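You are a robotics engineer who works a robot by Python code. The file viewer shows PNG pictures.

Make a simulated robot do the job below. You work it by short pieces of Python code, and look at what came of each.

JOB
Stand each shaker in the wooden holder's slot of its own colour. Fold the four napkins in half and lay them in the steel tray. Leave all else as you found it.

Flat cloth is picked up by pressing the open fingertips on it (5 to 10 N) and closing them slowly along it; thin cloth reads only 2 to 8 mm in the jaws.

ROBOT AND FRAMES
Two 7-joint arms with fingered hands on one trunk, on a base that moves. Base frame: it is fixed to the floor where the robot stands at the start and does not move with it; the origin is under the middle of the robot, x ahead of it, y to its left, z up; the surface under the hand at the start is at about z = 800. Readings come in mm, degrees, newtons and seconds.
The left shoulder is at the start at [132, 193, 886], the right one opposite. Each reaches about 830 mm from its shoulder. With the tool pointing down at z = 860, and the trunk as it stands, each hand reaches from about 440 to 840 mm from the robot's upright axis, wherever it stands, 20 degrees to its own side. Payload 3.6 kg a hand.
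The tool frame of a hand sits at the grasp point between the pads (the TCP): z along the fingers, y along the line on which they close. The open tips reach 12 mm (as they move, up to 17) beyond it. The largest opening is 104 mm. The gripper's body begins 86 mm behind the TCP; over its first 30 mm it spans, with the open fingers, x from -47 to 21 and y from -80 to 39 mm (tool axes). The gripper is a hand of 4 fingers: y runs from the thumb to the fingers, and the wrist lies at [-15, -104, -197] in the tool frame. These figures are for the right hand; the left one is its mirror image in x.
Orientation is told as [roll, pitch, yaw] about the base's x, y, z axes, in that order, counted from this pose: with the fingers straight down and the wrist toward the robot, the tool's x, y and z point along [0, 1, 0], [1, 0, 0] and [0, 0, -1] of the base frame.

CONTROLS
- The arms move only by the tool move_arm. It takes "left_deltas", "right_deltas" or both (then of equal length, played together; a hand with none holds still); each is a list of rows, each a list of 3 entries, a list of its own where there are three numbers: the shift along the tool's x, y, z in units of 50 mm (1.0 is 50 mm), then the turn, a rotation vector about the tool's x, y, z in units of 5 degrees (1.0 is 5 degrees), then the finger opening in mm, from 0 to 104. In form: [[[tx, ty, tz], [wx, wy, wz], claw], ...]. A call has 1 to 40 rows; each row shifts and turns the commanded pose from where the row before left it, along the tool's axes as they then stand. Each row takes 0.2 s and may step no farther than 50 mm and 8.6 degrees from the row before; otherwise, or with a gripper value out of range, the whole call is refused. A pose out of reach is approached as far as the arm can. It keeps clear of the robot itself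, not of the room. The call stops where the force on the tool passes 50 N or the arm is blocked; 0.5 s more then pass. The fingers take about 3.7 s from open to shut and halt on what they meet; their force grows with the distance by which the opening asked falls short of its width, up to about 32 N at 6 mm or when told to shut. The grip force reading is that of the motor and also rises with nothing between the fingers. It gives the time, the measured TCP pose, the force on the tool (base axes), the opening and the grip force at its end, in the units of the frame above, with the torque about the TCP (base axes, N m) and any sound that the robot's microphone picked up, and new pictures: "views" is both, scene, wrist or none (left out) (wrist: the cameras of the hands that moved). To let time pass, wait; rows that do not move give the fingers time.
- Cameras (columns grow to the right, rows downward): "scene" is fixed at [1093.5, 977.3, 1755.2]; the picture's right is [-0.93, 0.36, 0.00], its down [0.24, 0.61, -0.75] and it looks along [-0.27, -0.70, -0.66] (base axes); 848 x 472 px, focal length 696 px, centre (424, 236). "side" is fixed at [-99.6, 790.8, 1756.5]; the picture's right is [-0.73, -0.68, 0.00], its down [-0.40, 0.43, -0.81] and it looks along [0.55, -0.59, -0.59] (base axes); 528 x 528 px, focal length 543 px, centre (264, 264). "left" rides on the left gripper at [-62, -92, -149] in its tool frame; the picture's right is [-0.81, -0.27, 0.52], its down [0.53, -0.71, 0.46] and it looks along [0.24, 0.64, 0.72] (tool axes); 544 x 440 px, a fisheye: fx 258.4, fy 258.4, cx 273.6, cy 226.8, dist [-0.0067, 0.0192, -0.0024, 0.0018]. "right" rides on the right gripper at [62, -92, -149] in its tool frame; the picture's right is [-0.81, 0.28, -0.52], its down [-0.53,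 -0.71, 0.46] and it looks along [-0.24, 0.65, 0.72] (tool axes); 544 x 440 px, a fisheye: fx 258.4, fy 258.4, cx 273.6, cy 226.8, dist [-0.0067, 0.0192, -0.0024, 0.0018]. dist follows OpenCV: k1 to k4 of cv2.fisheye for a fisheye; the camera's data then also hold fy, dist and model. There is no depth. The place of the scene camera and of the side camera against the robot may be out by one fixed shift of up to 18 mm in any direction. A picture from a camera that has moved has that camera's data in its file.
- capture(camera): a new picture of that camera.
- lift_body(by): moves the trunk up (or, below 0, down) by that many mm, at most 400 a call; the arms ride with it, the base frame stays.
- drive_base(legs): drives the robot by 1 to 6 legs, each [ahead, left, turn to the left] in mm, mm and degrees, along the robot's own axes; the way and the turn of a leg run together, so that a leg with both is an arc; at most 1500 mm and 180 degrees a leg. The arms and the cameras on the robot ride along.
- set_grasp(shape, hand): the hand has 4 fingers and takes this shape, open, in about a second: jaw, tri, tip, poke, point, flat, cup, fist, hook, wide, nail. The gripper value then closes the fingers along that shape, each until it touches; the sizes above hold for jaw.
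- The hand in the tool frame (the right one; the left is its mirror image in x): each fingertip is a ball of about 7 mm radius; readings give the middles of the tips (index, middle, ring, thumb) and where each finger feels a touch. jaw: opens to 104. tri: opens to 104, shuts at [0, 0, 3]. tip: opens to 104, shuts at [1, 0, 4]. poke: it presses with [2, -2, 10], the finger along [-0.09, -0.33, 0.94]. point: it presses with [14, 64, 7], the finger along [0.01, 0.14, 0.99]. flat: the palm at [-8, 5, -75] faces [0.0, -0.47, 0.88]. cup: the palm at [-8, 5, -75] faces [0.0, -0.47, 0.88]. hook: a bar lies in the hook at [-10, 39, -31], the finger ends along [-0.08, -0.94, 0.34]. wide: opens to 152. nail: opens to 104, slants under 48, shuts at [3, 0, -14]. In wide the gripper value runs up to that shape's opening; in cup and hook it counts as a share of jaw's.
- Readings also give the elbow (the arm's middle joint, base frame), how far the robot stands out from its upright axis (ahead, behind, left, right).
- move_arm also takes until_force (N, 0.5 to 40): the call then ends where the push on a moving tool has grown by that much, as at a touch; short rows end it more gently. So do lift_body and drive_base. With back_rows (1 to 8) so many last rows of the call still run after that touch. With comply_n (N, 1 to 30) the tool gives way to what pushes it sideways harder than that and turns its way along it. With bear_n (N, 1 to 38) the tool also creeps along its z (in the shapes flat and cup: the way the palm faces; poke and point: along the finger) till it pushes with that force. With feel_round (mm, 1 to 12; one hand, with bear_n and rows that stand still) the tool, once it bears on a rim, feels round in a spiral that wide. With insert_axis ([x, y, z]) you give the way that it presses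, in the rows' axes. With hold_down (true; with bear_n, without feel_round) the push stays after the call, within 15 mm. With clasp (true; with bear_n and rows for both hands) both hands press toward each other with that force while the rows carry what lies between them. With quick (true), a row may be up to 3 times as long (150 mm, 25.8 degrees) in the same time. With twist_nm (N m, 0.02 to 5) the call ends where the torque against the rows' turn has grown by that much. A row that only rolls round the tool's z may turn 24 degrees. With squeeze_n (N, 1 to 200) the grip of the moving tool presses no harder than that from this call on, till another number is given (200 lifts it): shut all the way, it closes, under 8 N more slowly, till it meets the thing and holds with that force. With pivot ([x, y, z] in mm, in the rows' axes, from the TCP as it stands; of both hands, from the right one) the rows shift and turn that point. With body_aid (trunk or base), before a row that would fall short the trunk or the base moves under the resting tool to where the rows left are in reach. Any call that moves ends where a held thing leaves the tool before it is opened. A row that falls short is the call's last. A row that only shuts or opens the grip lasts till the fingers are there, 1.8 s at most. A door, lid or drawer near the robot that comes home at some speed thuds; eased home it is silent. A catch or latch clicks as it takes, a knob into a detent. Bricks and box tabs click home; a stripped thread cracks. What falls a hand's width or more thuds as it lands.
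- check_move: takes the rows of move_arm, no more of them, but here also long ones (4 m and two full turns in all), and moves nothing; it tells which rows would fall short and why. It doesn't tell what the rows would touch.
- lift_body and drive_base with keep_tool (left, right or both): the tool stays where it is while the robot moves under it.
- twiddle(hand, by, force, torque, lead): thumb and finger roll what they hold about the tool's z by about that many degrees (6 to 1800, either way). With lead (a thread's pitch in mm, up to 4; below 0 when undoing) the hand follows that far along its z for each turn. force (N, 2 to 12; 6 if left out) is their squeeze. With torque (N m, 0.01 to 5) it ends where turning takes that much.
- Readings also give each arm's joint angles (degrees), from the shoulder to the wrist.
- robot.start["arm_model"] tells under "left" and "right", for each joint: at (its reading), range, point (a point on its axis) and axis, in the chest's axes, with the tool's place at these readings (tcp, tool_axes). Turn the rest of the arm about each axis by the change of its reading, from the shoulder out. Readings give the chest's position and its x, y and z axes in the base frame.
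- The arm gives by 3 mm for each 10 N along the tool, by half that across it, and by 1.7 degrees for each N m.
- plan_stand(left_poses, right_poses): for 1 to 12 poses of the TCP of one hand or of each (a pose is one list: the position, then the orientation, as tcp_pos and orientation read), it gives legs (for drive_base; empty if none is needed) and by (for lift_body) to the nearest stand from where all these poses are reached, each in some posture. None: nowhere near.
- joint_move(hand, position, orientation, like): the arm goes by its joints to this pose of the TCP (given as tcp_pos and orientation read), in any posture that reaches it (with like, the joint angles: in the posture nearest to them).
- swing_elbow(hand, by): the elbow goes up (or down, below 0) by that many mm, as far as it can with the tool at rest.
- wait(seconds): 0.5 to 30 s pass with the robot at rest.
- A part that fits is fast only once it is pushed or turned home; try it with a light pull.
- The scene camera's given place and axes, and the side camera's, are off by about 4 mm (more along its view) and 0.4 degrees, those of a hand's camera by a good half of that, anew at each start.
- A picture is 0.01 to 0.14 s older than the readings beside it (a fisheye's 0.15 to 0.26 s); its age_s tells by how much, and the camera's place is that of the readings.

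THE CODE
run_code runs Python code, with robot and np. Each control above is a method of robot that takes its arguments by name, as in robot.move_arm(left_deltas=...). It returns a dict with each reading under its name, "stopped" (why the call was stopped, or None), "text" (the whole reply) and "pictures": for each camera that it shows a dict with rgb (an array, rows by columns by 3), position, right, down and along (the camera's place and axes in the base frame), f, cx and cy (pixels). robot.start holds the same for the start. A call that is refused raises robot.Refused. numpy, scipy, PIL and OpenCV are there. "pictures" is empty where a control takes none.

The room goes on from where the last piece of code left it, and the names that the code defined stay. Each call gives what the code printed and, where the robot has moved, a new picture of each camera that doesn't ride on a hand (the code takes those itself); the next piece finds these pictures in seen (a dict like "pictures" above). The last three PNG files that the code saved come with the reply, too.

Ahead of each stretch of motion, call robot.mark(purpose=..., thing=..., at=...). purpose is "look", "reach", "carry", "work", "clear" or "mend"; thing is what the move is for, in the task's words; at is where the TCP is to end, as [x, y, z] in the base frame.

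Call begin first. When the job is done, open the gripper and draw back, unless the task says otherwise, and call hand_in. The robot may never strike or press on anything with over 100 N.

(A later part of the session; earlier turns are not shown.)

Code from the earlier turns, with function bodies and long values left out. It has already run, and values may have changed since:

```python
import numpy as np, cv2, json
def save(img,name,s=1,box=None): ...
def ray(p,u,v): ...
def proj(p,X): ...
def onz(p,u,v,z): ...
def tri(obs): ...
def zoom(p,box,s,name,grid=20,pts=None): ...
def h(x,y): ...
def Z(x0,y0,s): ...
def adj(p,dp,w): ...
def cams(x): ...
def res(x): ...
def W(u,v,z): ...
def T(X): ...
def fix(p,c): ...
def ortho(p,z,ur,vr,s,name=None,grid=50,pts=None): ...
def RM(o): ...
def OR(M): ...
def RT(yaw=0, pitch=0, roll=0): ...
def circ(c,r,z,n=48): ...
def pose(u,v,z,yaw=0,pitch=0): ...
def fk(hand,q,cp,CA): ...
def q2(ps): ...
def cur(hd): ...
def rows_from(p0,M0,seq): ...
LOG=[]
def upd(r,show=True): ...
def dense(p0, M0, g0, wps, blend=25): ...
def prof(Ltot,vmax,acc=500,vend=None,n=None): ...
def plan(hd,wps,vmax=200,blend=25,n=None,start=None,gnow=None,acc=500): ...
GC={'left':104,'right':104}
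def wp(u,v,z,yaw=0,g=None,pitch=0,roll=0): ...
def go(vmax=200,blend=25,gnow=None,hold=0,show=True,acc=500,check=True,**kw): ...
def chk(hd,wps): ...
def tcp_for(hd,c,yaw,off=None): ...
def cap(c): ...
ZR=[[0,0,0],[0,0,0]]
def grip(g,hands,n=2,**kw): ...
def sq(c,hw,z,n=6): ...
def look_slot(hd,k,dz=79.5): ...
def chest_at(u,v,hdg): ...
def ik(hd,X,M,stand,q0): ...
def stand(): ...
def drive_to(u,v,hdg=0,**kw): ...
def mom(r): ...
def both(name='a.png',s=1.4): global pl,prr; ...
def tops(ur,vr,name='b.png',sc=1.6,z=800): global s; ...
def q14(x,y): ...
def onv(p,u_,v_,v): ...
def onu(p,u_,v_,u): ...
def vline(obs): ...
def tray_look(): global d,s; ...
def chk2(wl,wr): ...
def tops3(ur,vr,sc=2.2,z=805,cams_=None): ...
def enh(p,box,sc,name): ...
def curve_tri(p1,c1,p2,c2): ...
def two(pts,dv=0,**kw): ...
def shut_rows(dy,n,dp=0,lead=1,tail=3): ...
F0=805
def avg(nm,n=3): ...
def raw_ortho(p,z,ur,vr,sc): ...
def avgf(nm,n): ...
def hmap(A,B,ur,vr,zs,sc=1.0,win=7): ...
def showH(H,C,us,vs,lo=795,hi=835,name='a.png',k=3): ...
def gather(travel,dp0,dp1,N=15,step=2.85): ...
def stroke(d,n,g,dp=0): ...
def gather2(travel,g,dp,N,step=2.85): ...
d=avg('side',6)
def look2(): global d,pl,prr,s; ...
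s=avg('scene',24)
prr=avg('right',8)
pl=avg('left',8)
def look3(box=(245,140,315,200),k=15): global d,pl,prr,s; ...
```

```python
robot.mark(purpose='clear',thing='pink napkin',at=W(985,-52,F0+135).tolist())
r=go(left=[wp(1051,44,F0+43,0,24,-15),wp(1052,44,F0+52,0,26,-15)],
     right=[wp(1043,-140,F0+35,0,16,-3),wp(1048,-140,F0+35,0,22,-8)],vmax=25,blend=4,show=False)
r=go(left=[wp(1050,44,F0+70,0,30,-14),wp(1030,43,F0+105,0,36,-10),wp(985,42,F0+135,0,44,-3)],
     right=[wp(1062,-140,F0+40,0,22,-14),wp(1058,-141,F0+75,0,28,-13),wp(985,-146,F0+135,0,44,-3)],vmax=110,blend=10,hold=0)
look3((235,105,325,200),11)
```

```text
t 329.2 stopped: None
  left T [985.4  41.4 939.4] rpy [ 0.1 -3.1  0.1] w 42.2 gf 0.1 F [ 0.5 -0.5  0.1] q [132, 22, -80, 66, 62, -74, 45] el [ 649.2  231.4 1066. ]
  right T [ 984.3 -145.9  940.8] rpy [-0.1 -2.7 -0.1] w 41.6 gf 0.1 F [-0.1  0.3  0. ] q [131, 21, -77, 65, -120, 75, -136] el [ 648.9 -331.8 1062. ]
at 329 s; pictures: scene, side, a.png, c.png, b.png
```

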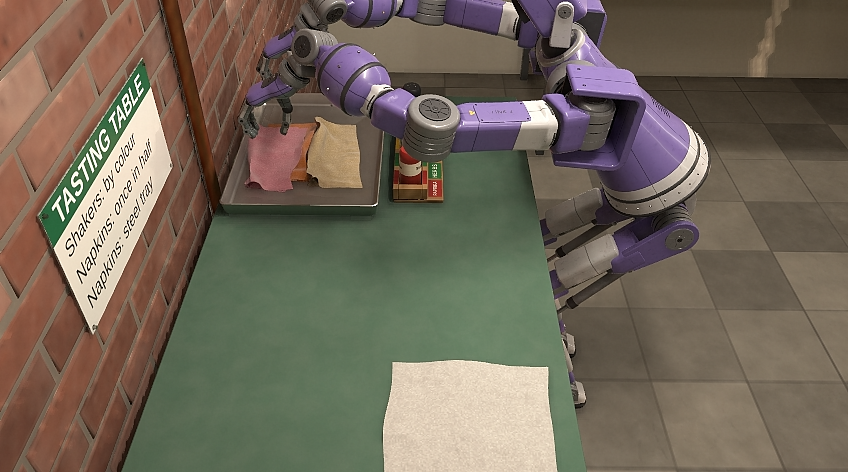

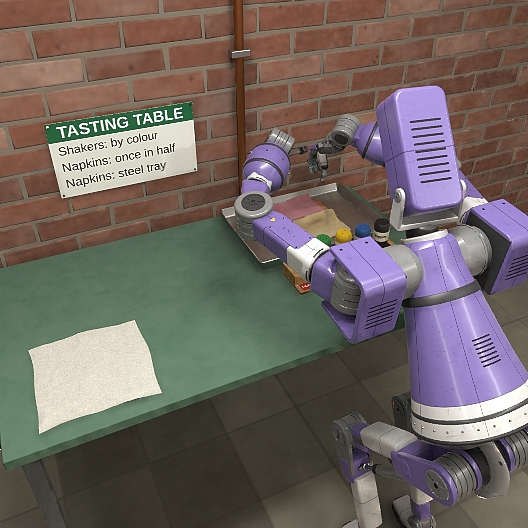

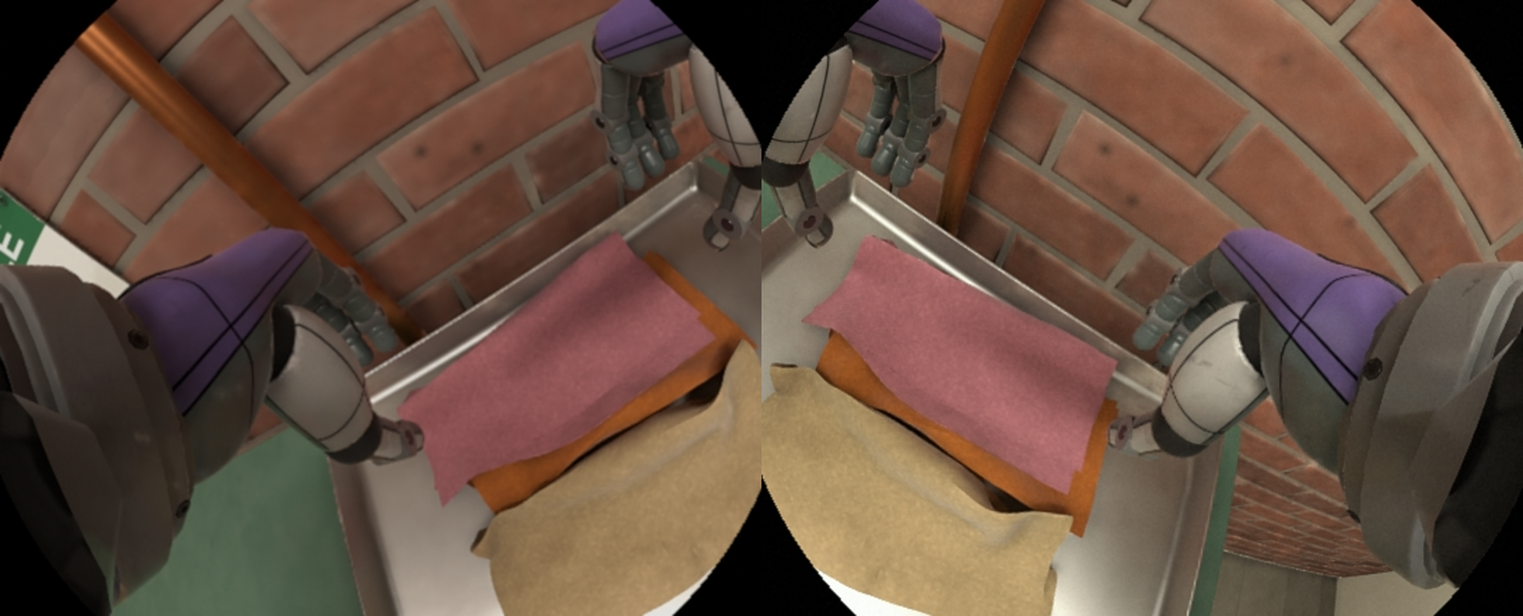

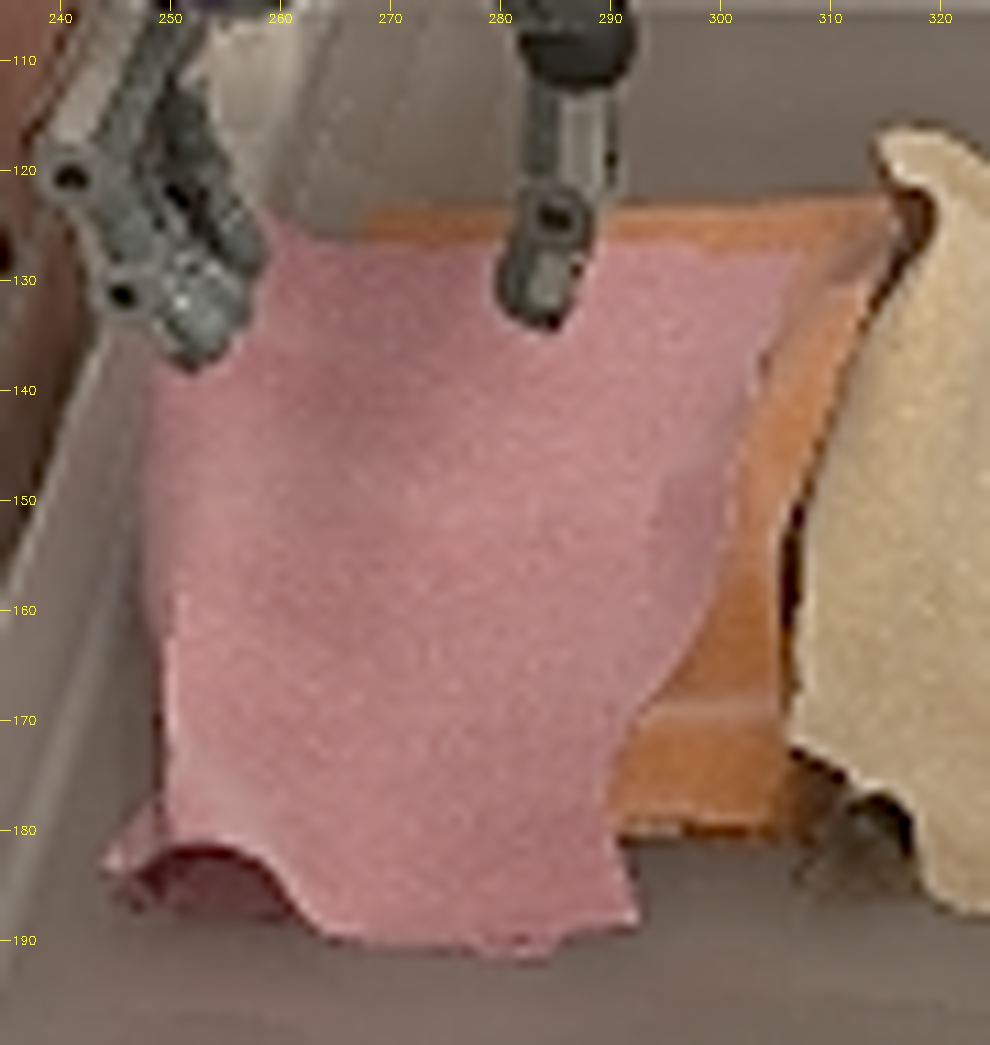

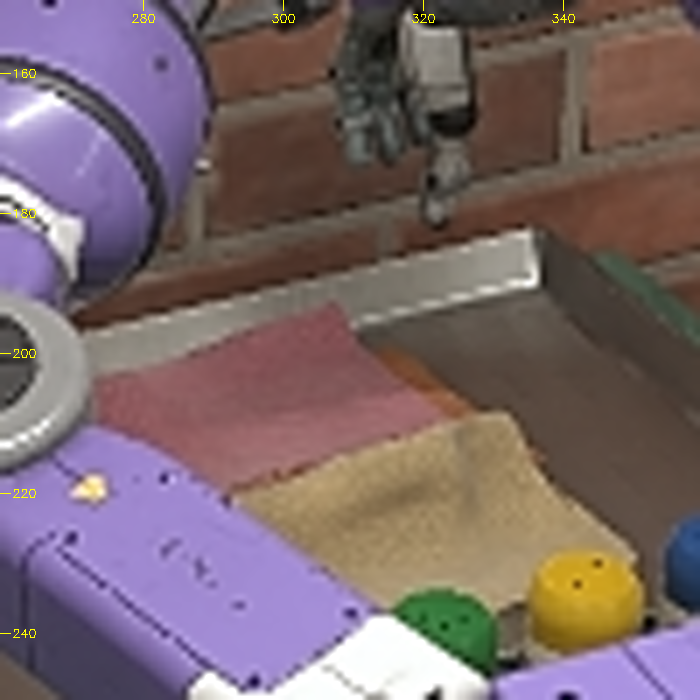

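```python
pl=avg('left',8); prr=avg('right',8)
tops3((900,1110),(-210,130),3.2,815,[pl,prr])
def tq(nm,a,b):
    X,e=tri([(pl,*q14(*a)),(prr,*q14(*b))]); print(nm,T(X),e)
tq('fold right',(617,233),(1116,364))
tq('top right',(699,319),(1082,470))
tq('bot right',(714,340),(1067,494))
tq('top left',(442,506),(803,320))
tq('hump left',(399,411),(866,237))
```

```text
fold right [1081.4 -170.4  809.5] [[0.1, 0.4], [0.3, -0.2]]
top right [ 980.6 -187.6  772.3] [[-0.9, -1.3], [-0.6, 1.4]]
bot right [ 952.8 -179.6  781.8] [[-0.3, -0.2], [0.0, 0.4]]
top left [951.7  89.1 796.1] [[-0.3, -0.2], [-0.1, 0.4]]
hump left [1037.2   87.2  824. ] [[0.0, 0.3], [0.3, -0.2]]
at 329 s; pictures: a.png
```

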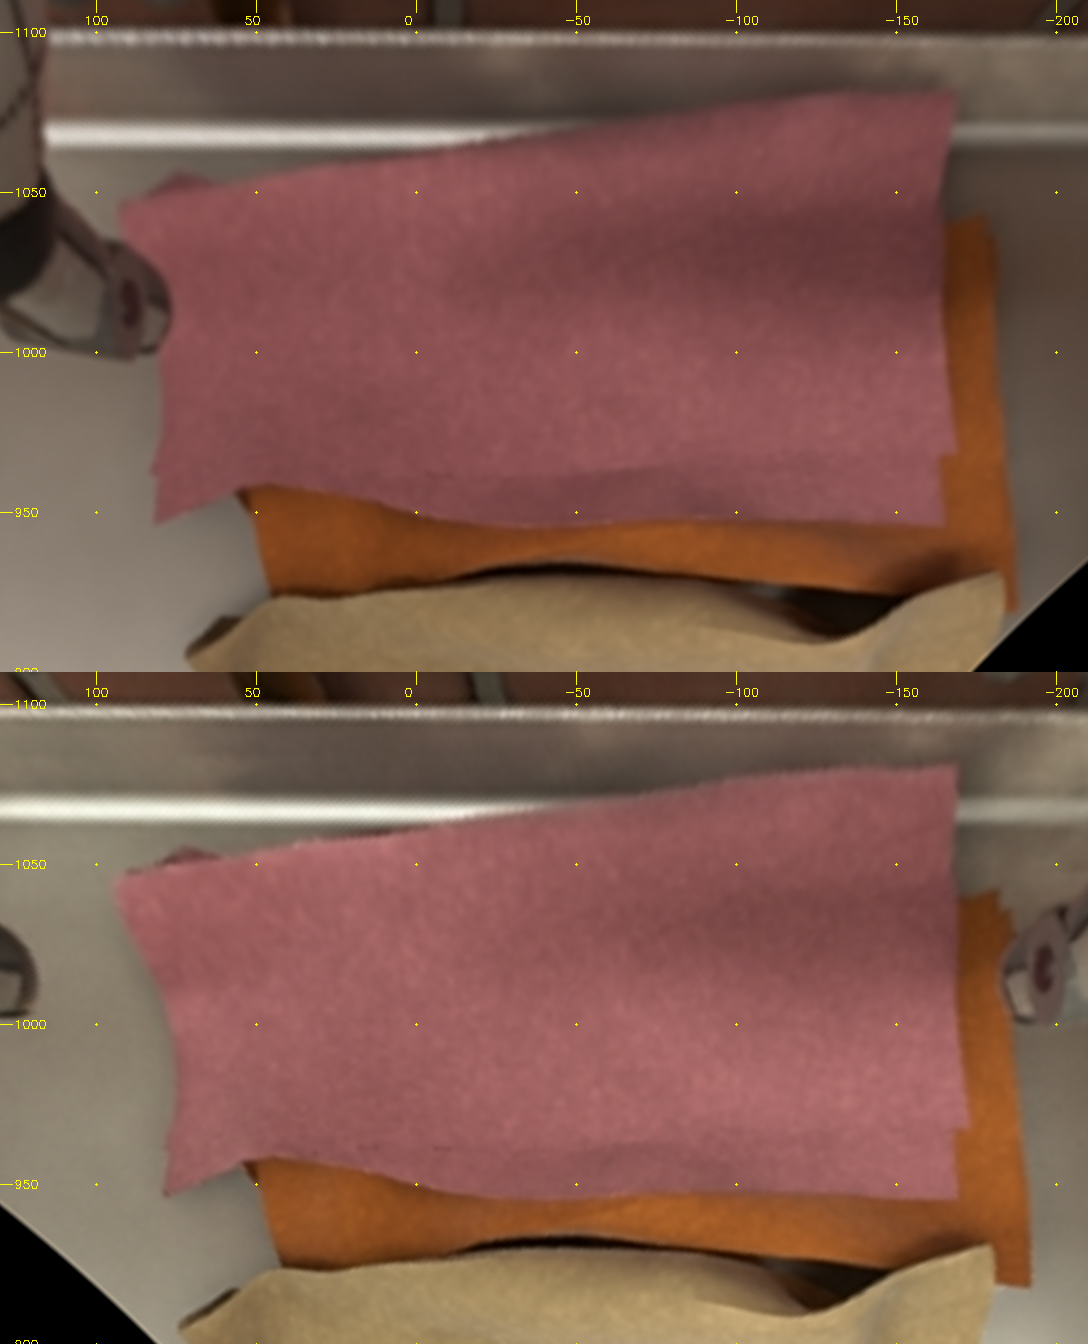

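```python
import linecache
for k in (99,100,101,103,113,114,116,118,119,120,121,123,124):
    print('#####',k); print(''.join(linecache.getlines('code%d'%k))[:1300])
for e in LOG:
    t=e.get('time')
    if t and 215<t<305 and 'left_tcp_pos' in e:
        print(t,str(e['stopped'])[:30],*[(np.round(T(e[h+'_tcp_pos'])).tolist(),round(e[h+'_orientation'][1],1),e[h+'_width'],e[h+'_gripper_force'],np.round(T(e[h+'_contact_force']),1)[[0,2]].tolist()) for h in('left','right')])
```

```text
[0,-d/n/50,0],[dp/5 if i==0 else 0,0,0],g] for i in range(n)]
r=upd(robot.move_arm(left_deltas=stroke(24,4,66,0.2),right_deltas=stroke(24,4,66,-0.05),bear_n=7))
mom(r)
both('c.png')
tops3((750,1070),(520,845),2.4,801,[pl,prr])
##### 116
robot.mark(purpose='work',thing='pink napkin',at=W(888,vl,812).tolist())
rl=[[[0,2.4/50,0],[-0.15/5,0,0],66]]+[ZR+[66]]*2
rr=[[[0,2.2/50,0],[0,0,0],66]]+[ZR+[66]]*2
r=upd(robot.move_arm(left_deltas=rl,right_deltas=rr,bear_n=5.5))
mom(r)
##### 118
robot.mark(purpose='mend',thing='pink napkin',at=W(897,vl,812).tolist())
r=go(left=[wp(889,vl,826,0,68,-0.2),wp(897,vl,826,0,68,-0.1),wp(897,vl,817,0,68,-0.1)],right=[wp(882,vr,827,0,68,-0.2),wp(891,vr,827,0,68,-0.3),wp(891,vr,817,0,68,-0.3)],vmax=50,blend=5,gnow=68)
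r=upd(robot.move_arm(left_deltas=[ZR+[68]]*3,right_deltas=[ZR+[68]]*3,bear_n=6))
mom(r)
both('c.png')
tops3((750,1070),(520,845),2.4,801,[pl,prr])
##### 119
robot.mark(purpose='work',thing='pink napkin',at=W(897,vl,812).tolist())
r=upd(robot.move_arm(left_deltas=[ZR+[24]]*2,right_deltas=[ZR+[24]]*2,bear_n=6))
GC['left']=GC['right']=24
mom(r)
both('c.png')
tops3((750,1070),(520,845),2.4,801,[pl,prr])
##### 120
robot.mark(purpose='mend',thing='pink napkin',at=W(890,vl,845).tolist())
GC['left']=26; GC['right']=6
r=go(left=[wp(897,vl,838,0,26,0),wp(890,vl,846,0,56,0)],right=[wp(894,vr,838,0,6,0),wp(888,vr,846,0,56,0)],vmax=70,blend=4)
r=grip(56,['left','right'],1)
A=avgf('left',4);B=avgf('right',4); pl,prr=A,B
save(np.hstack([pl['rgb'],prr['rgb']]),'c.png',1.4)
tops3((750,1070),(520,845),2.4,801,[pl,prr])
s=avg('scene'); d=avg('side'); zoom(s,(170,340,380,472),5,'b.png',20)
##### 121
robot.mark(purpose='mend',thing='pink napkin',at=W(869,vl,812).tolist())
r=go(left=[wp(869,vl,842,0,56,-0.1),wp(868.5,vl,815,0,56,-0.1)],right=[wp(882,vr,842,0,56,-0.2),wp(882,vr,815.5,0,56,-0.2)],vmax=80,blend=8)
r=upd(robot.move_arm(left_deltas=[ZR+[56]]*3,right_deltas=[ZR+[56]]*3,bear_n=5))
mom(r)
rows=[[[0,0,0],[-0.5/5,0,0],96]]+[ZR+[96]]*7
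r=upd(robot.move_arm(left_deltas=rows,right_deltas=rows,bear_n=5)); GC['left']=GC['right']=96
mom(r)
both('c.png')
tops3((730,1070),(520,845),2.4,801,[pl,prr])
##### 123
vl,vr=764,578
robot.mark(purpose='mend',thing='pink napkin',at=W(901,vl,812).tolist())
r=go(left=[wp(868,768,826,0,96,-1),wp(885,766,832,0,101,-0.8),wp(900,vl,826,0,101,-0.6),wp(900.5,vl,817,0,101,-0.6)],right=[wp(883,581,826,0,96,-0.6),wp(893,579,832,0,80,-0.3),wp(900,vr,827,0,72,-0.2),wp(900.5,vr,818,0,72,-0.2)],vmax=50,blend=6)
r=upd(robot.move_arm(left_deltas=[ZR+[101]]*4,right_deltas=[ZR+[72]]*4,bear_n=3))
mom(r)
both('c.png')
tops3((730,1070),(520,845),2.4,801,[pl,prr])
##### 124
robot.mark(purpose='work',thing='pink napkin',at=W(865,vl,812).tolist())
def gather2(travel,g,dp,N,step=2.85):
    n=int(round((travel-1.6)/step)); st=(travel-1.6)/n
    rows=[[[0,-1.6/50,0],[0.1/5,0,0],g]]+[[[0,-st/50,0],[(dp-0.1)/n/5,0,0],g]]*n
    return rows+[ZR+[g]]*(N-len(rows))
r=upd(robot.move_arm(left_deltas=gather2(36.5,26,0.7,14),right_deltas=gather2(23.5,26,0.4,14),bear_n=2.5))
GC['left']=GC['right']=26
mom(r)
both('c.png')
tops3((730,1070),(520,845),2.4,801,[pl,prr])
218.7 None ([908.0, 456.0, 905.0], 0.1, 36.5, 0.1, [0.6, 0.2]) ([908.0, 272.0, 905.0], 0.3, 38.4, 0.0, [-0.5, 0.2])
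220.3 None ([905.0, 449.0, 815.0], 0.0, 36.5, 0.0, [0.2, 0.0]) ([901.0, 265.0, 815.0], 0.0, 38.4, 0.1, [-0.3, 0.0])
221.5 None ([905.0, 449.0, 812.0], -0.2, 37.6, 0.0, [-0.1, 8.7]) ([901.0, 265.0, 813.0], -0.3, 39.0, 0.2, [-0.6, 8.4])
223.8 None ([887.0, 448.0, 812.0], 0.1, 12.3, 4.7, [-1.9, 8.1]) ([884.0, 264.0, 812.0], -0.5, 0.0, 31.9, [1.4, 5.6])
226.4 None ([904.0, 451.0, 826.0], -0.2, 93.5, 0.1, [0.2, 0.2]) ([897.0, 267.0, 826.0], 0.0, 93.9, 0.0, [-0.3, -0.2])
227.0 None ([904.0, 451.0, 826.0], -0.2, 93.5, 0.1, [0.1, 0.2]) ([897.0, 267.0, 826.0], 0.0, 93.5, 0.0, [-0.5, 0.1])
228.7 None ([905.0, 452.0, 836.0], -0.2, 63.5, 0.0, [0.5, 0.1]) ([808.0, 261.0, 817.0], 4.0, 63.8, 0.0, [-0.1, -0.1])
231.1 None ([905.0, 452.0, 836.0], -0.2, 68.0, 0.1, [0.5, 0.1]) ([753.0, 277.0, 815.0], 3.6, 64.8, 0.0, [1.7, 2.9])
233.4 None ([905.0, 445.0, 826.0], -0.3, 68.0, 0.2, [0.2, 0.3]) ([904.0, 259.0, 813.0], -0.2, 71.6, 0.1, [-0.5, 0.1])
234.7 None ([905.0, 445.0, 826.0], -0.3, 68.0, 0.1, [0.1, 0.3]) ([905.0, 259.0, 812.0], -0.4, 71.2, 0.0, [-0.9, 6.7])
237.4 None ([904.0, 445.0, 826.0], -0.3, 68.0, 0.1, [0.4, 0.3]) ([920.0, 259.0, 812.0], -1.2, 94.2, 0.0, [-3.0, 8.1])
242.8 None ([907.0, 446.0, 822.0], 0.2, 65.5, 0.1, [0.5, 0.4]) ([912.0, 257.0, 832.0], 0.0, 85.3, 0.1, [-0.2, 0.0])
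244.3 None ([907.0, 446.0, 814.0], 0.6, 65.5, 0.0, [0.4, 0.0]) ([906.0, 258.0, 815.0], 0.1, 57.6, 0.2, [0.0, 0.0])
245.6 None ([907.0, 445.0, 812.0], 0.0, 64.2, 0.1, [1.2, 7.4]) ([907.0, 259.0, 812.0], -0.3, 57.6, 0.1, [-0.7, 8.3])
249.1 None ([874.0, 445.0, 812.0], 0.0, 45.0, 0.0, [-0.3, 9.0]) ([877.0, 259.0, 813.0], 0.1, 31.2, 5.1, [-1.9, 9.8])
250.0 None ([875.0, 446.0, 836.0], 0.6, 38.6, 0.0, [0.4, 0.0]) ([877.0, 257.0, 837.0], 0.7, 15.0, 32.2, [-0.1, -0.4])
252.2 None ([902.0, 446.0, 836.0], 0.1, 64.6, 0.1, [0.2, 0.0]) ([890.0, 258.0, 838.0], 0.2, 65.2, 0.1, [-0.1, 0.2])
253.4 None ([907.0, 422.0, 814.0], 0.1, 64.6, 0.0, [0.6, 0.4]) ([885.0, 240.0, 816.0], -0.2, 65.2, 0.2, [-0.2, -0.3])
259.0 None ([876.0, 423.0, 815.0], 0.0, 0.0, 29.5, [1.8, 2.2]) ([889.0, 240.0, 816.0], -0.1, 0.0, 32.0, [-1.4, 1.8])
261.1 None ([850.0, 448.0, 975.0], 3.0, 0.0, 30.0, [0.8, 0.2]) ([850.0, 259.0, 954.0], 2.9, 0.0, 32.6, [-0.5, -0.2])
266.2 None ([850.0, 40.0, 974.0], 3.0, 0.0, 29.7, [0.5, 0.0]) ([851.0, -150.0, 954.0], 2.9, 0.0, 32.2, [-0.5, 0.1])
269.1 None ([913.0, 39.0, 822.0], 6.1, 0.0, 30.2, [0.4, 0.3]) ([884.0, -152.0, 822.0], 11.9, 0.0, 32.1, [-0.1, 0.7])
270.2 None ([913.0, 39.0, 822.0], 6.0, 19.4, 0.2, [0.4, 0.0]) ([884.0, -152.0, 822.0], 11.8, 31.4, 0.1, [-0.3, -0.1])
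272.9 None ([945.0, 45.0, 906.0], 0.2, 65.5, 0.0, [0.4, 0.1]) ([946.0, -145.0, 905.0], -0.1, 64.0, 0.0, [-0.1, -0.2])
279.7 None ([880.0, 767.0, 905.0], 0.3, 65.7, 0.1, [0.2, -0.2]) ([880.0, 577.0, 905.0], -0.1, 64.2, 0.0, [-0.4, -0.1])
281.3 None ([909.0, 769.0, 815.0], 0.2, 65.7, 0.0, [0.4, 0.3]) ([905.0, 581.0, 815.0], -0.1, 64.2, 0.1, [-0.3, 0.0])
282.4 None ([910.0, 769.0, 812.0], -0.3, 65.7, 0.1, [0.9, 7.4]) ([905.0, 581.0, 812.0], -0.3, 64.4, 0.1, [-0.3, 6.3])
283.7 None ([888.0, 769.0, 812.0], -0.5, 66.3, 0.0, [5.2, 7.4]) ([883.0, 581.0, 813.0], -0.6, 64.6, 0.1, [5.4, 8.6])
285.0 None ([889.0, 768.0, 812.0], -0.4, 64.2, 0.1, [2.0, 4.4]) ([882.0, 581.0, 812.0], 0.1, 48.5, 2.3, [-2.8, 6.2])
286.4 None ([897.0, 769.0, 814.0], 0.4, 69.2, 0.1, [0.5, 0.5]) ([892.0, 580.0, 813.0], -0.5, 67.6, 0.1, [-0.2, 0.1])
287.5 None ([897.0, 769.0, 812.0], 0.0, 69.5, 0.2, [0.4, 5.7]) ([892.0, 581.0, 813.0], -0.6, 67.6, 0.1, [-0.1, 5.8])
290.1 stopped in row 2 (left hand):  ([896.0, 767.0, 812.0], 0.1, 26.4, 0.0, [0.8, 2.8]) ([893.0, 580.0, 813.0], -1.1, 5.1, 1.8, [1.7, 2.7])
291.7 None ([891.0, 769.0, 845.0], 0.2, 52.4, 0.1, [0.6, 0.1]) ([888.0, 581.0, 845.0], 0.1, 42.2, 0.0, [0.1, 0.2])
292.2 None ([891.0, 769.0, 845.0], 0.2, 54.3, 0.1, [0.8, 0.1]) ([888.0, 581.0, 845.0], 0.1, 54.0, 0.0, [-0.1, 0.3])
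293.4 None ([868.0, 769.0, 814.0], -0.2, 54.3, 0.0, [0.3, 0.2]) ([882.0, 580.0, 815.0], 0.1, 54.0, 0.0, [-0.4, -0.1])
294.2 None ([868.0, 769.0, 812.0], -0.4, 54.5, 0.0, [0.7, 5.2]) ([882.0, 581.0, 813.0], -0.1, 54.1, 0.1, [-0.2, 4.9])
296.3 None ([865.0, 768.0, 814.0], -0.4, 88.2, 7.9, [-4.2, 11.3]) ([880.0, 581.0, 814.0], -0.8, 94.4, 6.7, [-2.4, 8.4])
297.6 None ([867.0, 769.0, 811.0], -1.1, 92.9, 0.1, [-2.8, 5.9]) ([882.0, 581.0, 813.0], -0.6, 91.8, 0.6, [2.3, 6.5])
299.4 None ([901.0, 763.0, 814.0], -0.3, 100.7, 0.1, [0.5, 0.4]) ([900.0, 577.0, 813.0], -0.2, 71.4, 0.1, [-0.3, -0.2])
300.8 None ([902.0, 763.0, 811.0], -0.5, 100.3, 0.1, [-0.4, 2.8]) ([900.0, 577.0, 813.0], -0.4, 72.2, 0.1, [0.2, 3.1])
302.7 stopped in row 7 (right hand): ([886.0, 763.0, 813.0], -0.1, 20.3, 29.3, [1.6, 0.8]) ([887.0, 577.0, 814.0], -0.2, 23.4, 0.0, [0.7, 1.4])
at 329 s; pictures: none, as the robot has not moved
```

```python
robot.mark(purpose='reach',thing='white napkin',at=W(587,677,900).tolist())
r=drive_to(70,677,0)
vl,vr=771,581
r=go(left=[wp(587,vl,900,0,66,-0.2)],right=[wp(587,vr,900,0,66,-0.2)],vmax=220)
pl=avg('left',6); prr=avg('right',6)
save(np.hstack([pl['rgb'],prr['rgb']]),'c.png',1.4)
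tops3((430,750),(515,840),2.4,801,[pl,prr])
```

```text
t 336.1 stopped: None
  left T [800.8 778.7 939.6] rpy [ 0.1 -3.1  0.2] w 42.2 gf 0.0 F [ 0.4 -0.5  0.2] q [132, 22, -80, 66, 62, -74, 45] el [ 464.6  967.5 1066. ]
  right T [800.5 590.6 940.4] rpy [-0.1 -2.7  0. ] w 41.6 gf 0.0 F [-0.4  0.3 -0.1] q [131, 21, -77, 65, -120, 75, -136] el [ 465.2  404.6 1062. ]
stand [ 71.4 681.1  -0.2] [790.0, 290.0, 360.0, 350.0]
t 338.2 stopped: None
  left T [586.7 772.  900.4] rpy [ 0.  -0.1  0. ] w 65.9 gf 0.1 F [ 0.5 -0.5  0.3] q [129, 42, -80, 124, 62, -92, 79] el [ 416.2 1064.6 1050. ]
  right T [587.1 581.3 900.1] rpy [-0.2 -0.3 -0.1] w 66.7 gf 0.1 F [ 0.1  0.3 -0.1] q [126, 44, -77, 124, -119, 93, -104] el [ 407.5  293.2 1039. ]
at 338 s; pictures: scene, side, c.png, a.png
```

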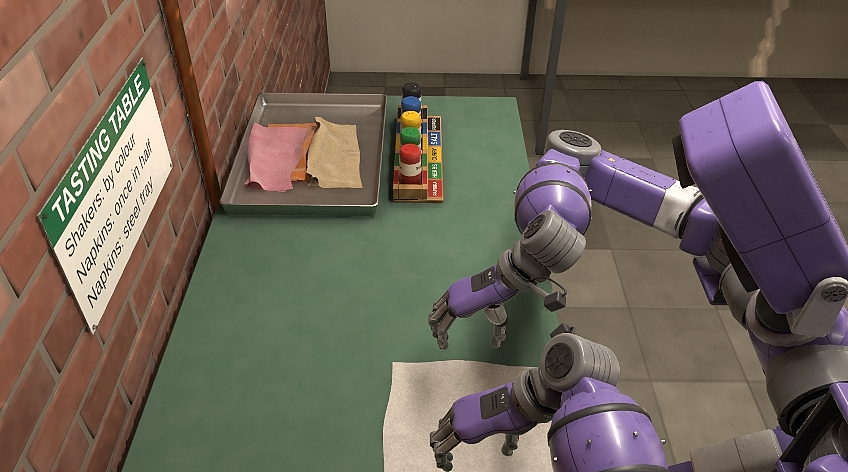

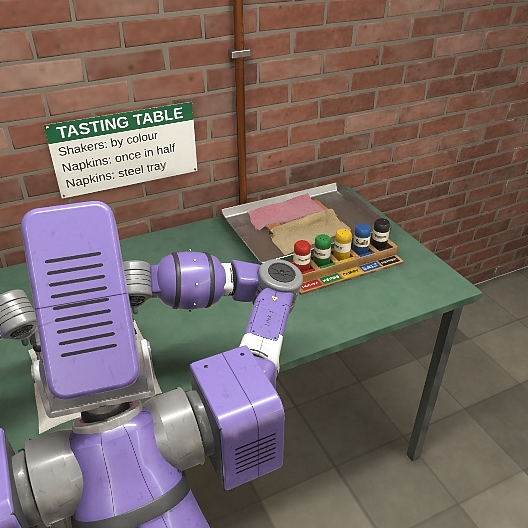

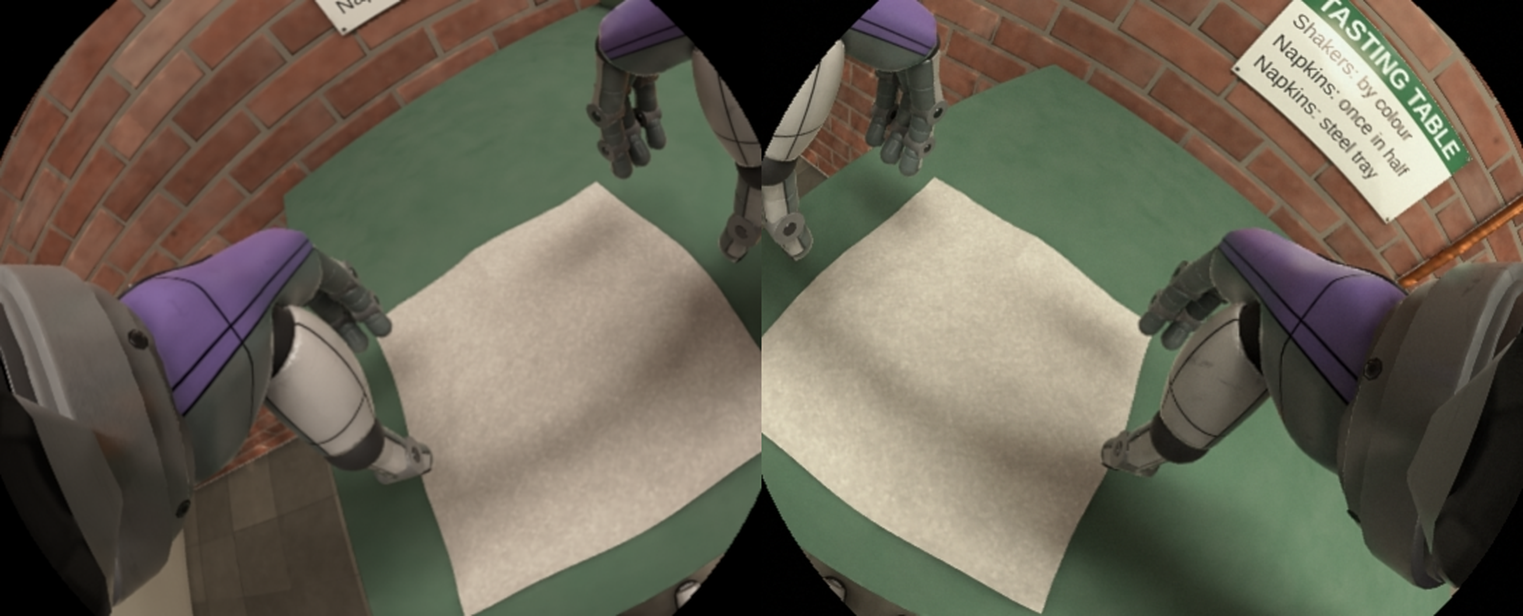

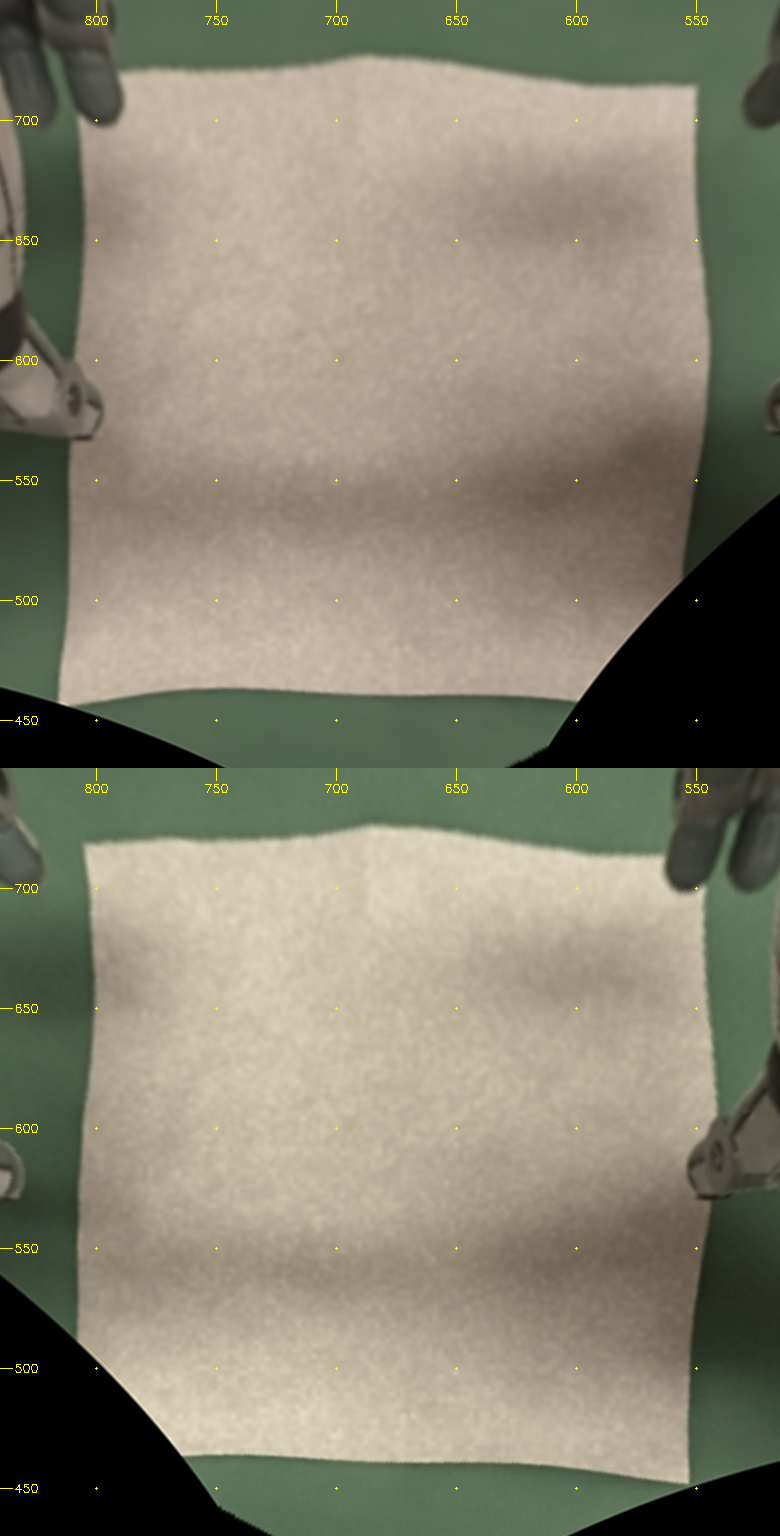

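```python
vl,vr=772,580
robot.mark(purpose='reach',thing='white napkin',at=W(591,vl,812).tolist())
r=go(left=[wp(591,vl,840,0,66,-0.2),wp(591,vl,815,0,66,-0.2)],right=[wp(585,vr,840,0,66,-0.2),wp(585,vr,815.5,0,66,-0.2)],vmax=130,blend=12)
r=upd(robot.move_arm(left_deltas=[ZR+[66]]*4,right_deltas=[ZR+[66]]*4,bear_n=7.5))
mom(r)
both('c.png')
tops3((430,750),(515,840),2.4,801,[pl,prr])
```

```text
t 339.7 stopped: None
  left T [591.1 771.7 814.4] rpy [ 0.1 -0.1  0. ] w 65.9 gf 0.1 F [ 0.4 -0.5  0.1] q [120, 43, -87, 124, 48, -86, 82] el [ 414.1 1067.1 1005. ]
  right T [584.7 580.2 815.6] rpy [ 0.3 -0.2 -0.1] w 66.7 gf 0.0 F [-0.1  0.4 -0.1] q [116, 46, -83, 126, -132, 87, -100] el [399.3 286.8 995.1]
t 340.8 stopped: None
  left T [591.2 771.6 811.8] rpy [ 0.  -0.3  0. ] w 65.7 gf 0.0 F [0.8 0.4 8.1] q [119, 43, -87, 124, 48, -86, 82] el [ 413.2 1066.6 1003. ]
  right T [585.2 580.8 812.4] rpy [ 0.3 -0.3  0. ] w 66.7 gf 0.0 F [-0.3  0.1  9.1] q [116, 46, -83, 126, -133, 86, -100] el [399.3 286.8 992.9]
   left Fz 8.1 Mu,Mv [0.091, 0.207] touch None tips [[-6.2, 39.9, 3.8], [10.4, 39.6, 3.7], [28.5, 39.4, -0.6], [0.9, -40.9, 2.6]]
   right Fz 9.1 Mu,Mv [-0.071, 0.101] touch None tips [[5.7, 39.9, 4.2], [-11.2, 39.0, 2.3], [-27.7, 40.3, 1.5], [-1.1, -40.6, 4.1]]
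at 341 s; pictures: scene, side, c.png, a.png
```

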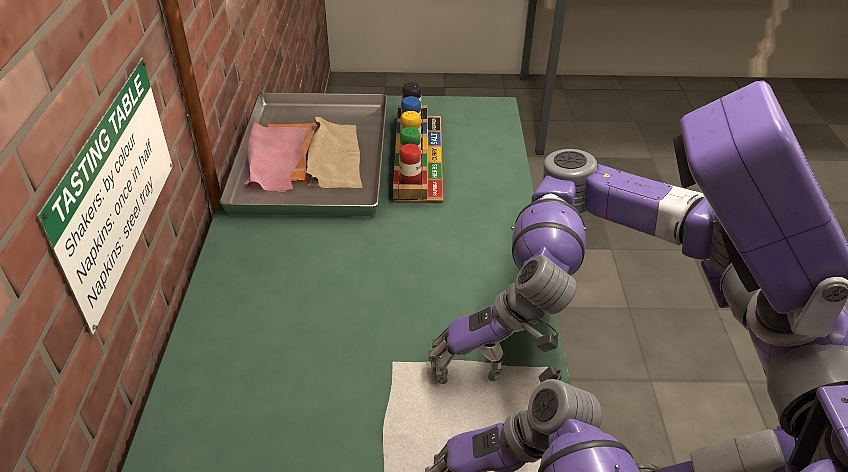

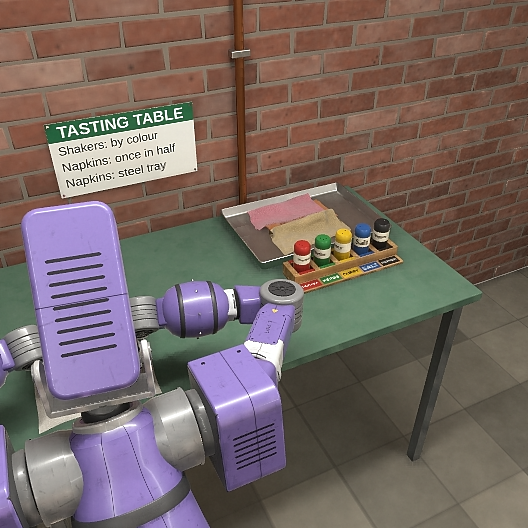

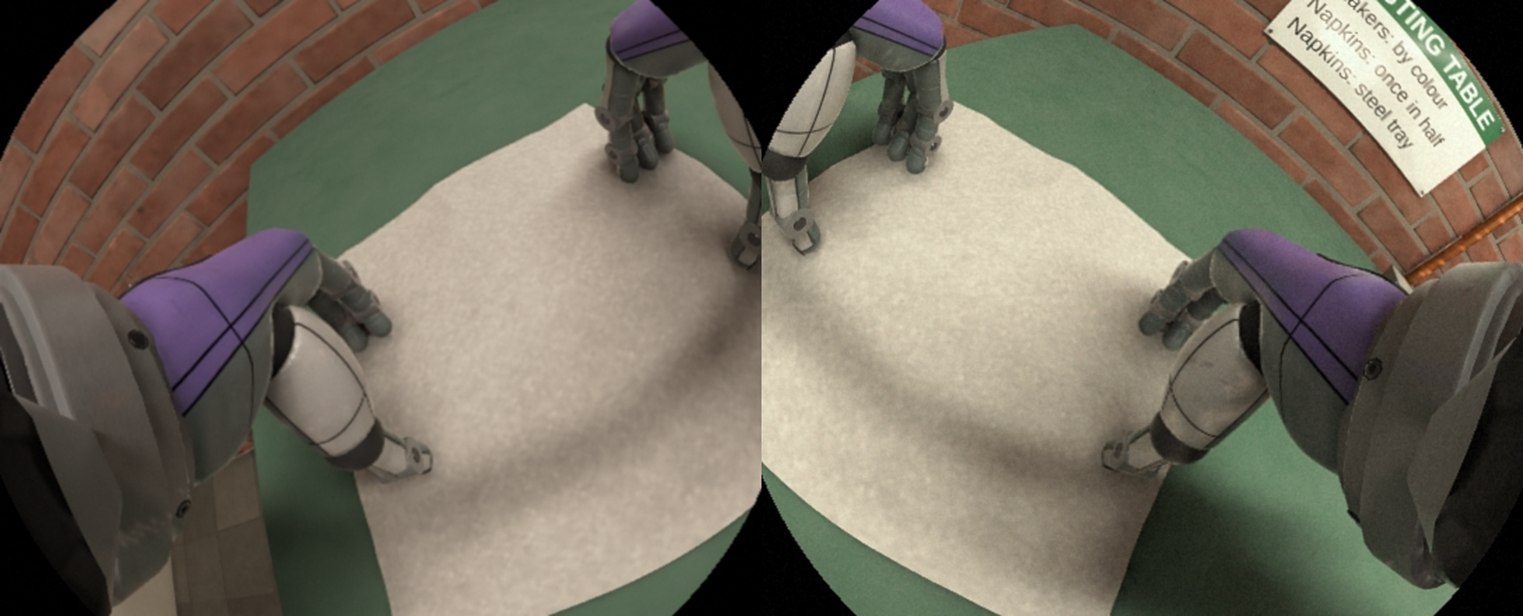

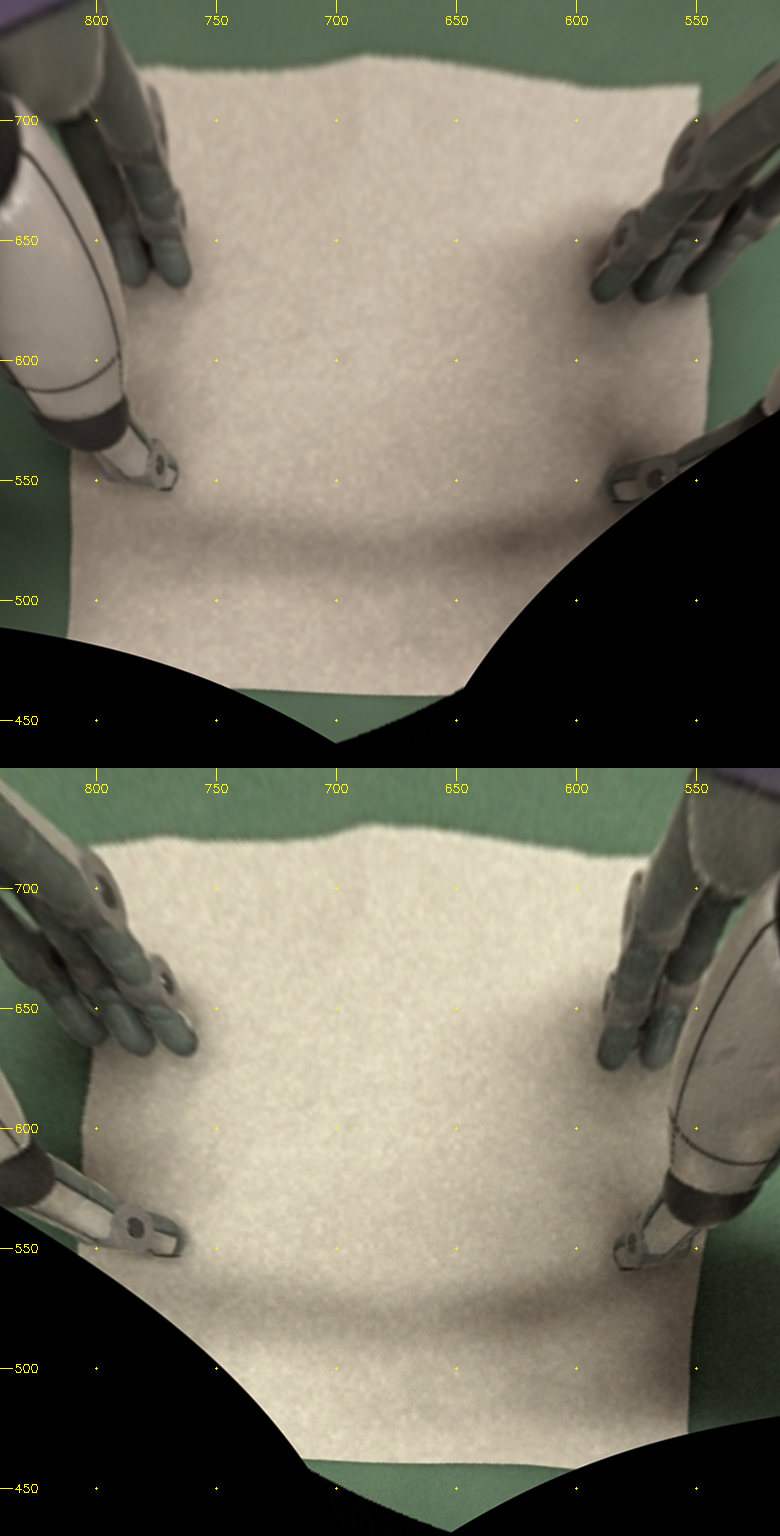

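```python
robot.mark(purpose='work',thing='white napkin',at=W(576,vl,812).tolist())
def rows_(dp0): return [[[0,-1.5/50,0],[dp0/5,0,0],36]]+[[[0,-2.7/50,0],[0.05/5,0,0],36]]*5+[ZR+[36]]
r=upd(robot.move_arm(left_deltas=rows_(0.25),right_deltas=rows_(0.2),bear_n=7.5))
GC['left']=GC['right']=36
mom(r)
pl=avg('left',4); prr=avg('right',4)
save(np.hstack([pl['rgb'],prr['rgb']]),'c.png',1.4)
tops3((430,750),(515,840),2.4,801,[pl,prr])
s=avg('scene',4); zoom(s,(370,320,570,472),5,'b.png',20)
```

```text
t 342.4 stopped: stopped in row 6 (left hand): the held thing left the tool; the commanded pose is now the measured one
  left T [582.1 771.3 811.9] rpy [ 0.  -0.3  0. ] w 32.3 gf 0.0 F [-1.1  0.   5.7] q [119, 43, -87, 126, 48, -87, 83] el [ 412.5 1068.5 1002. ]
  right T [576.6 580.2 812. ] rpy [ 0.3 -0.4  0. ] w 16.9 gf 16.3 F [2.2 0.9 3.2] q [116, 46, -83, 128, -133, 87, -99] el [396.9 284.8 993. ]
   left Fz 5.7 Mu,Mv [0.072, -0.047] touch None tips [[-6.4, 24.2, 3.7], [10.7, 21.9, 2.9], [27.8, 25.8, 0.1], [-0.2, -23.2, 1.6]]
   right Fz 3.2 Mu,Mv [-0.032, -0.002] touch None tips [[5.3, 10.3, 2.3], [-10.7, 12.9, 1.8], [-28.0, 12.0, 0.2], [2.6, 0.2, -3.0]]
at 343 s; pictures: scene, side, c.png, a.png, b.png
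```

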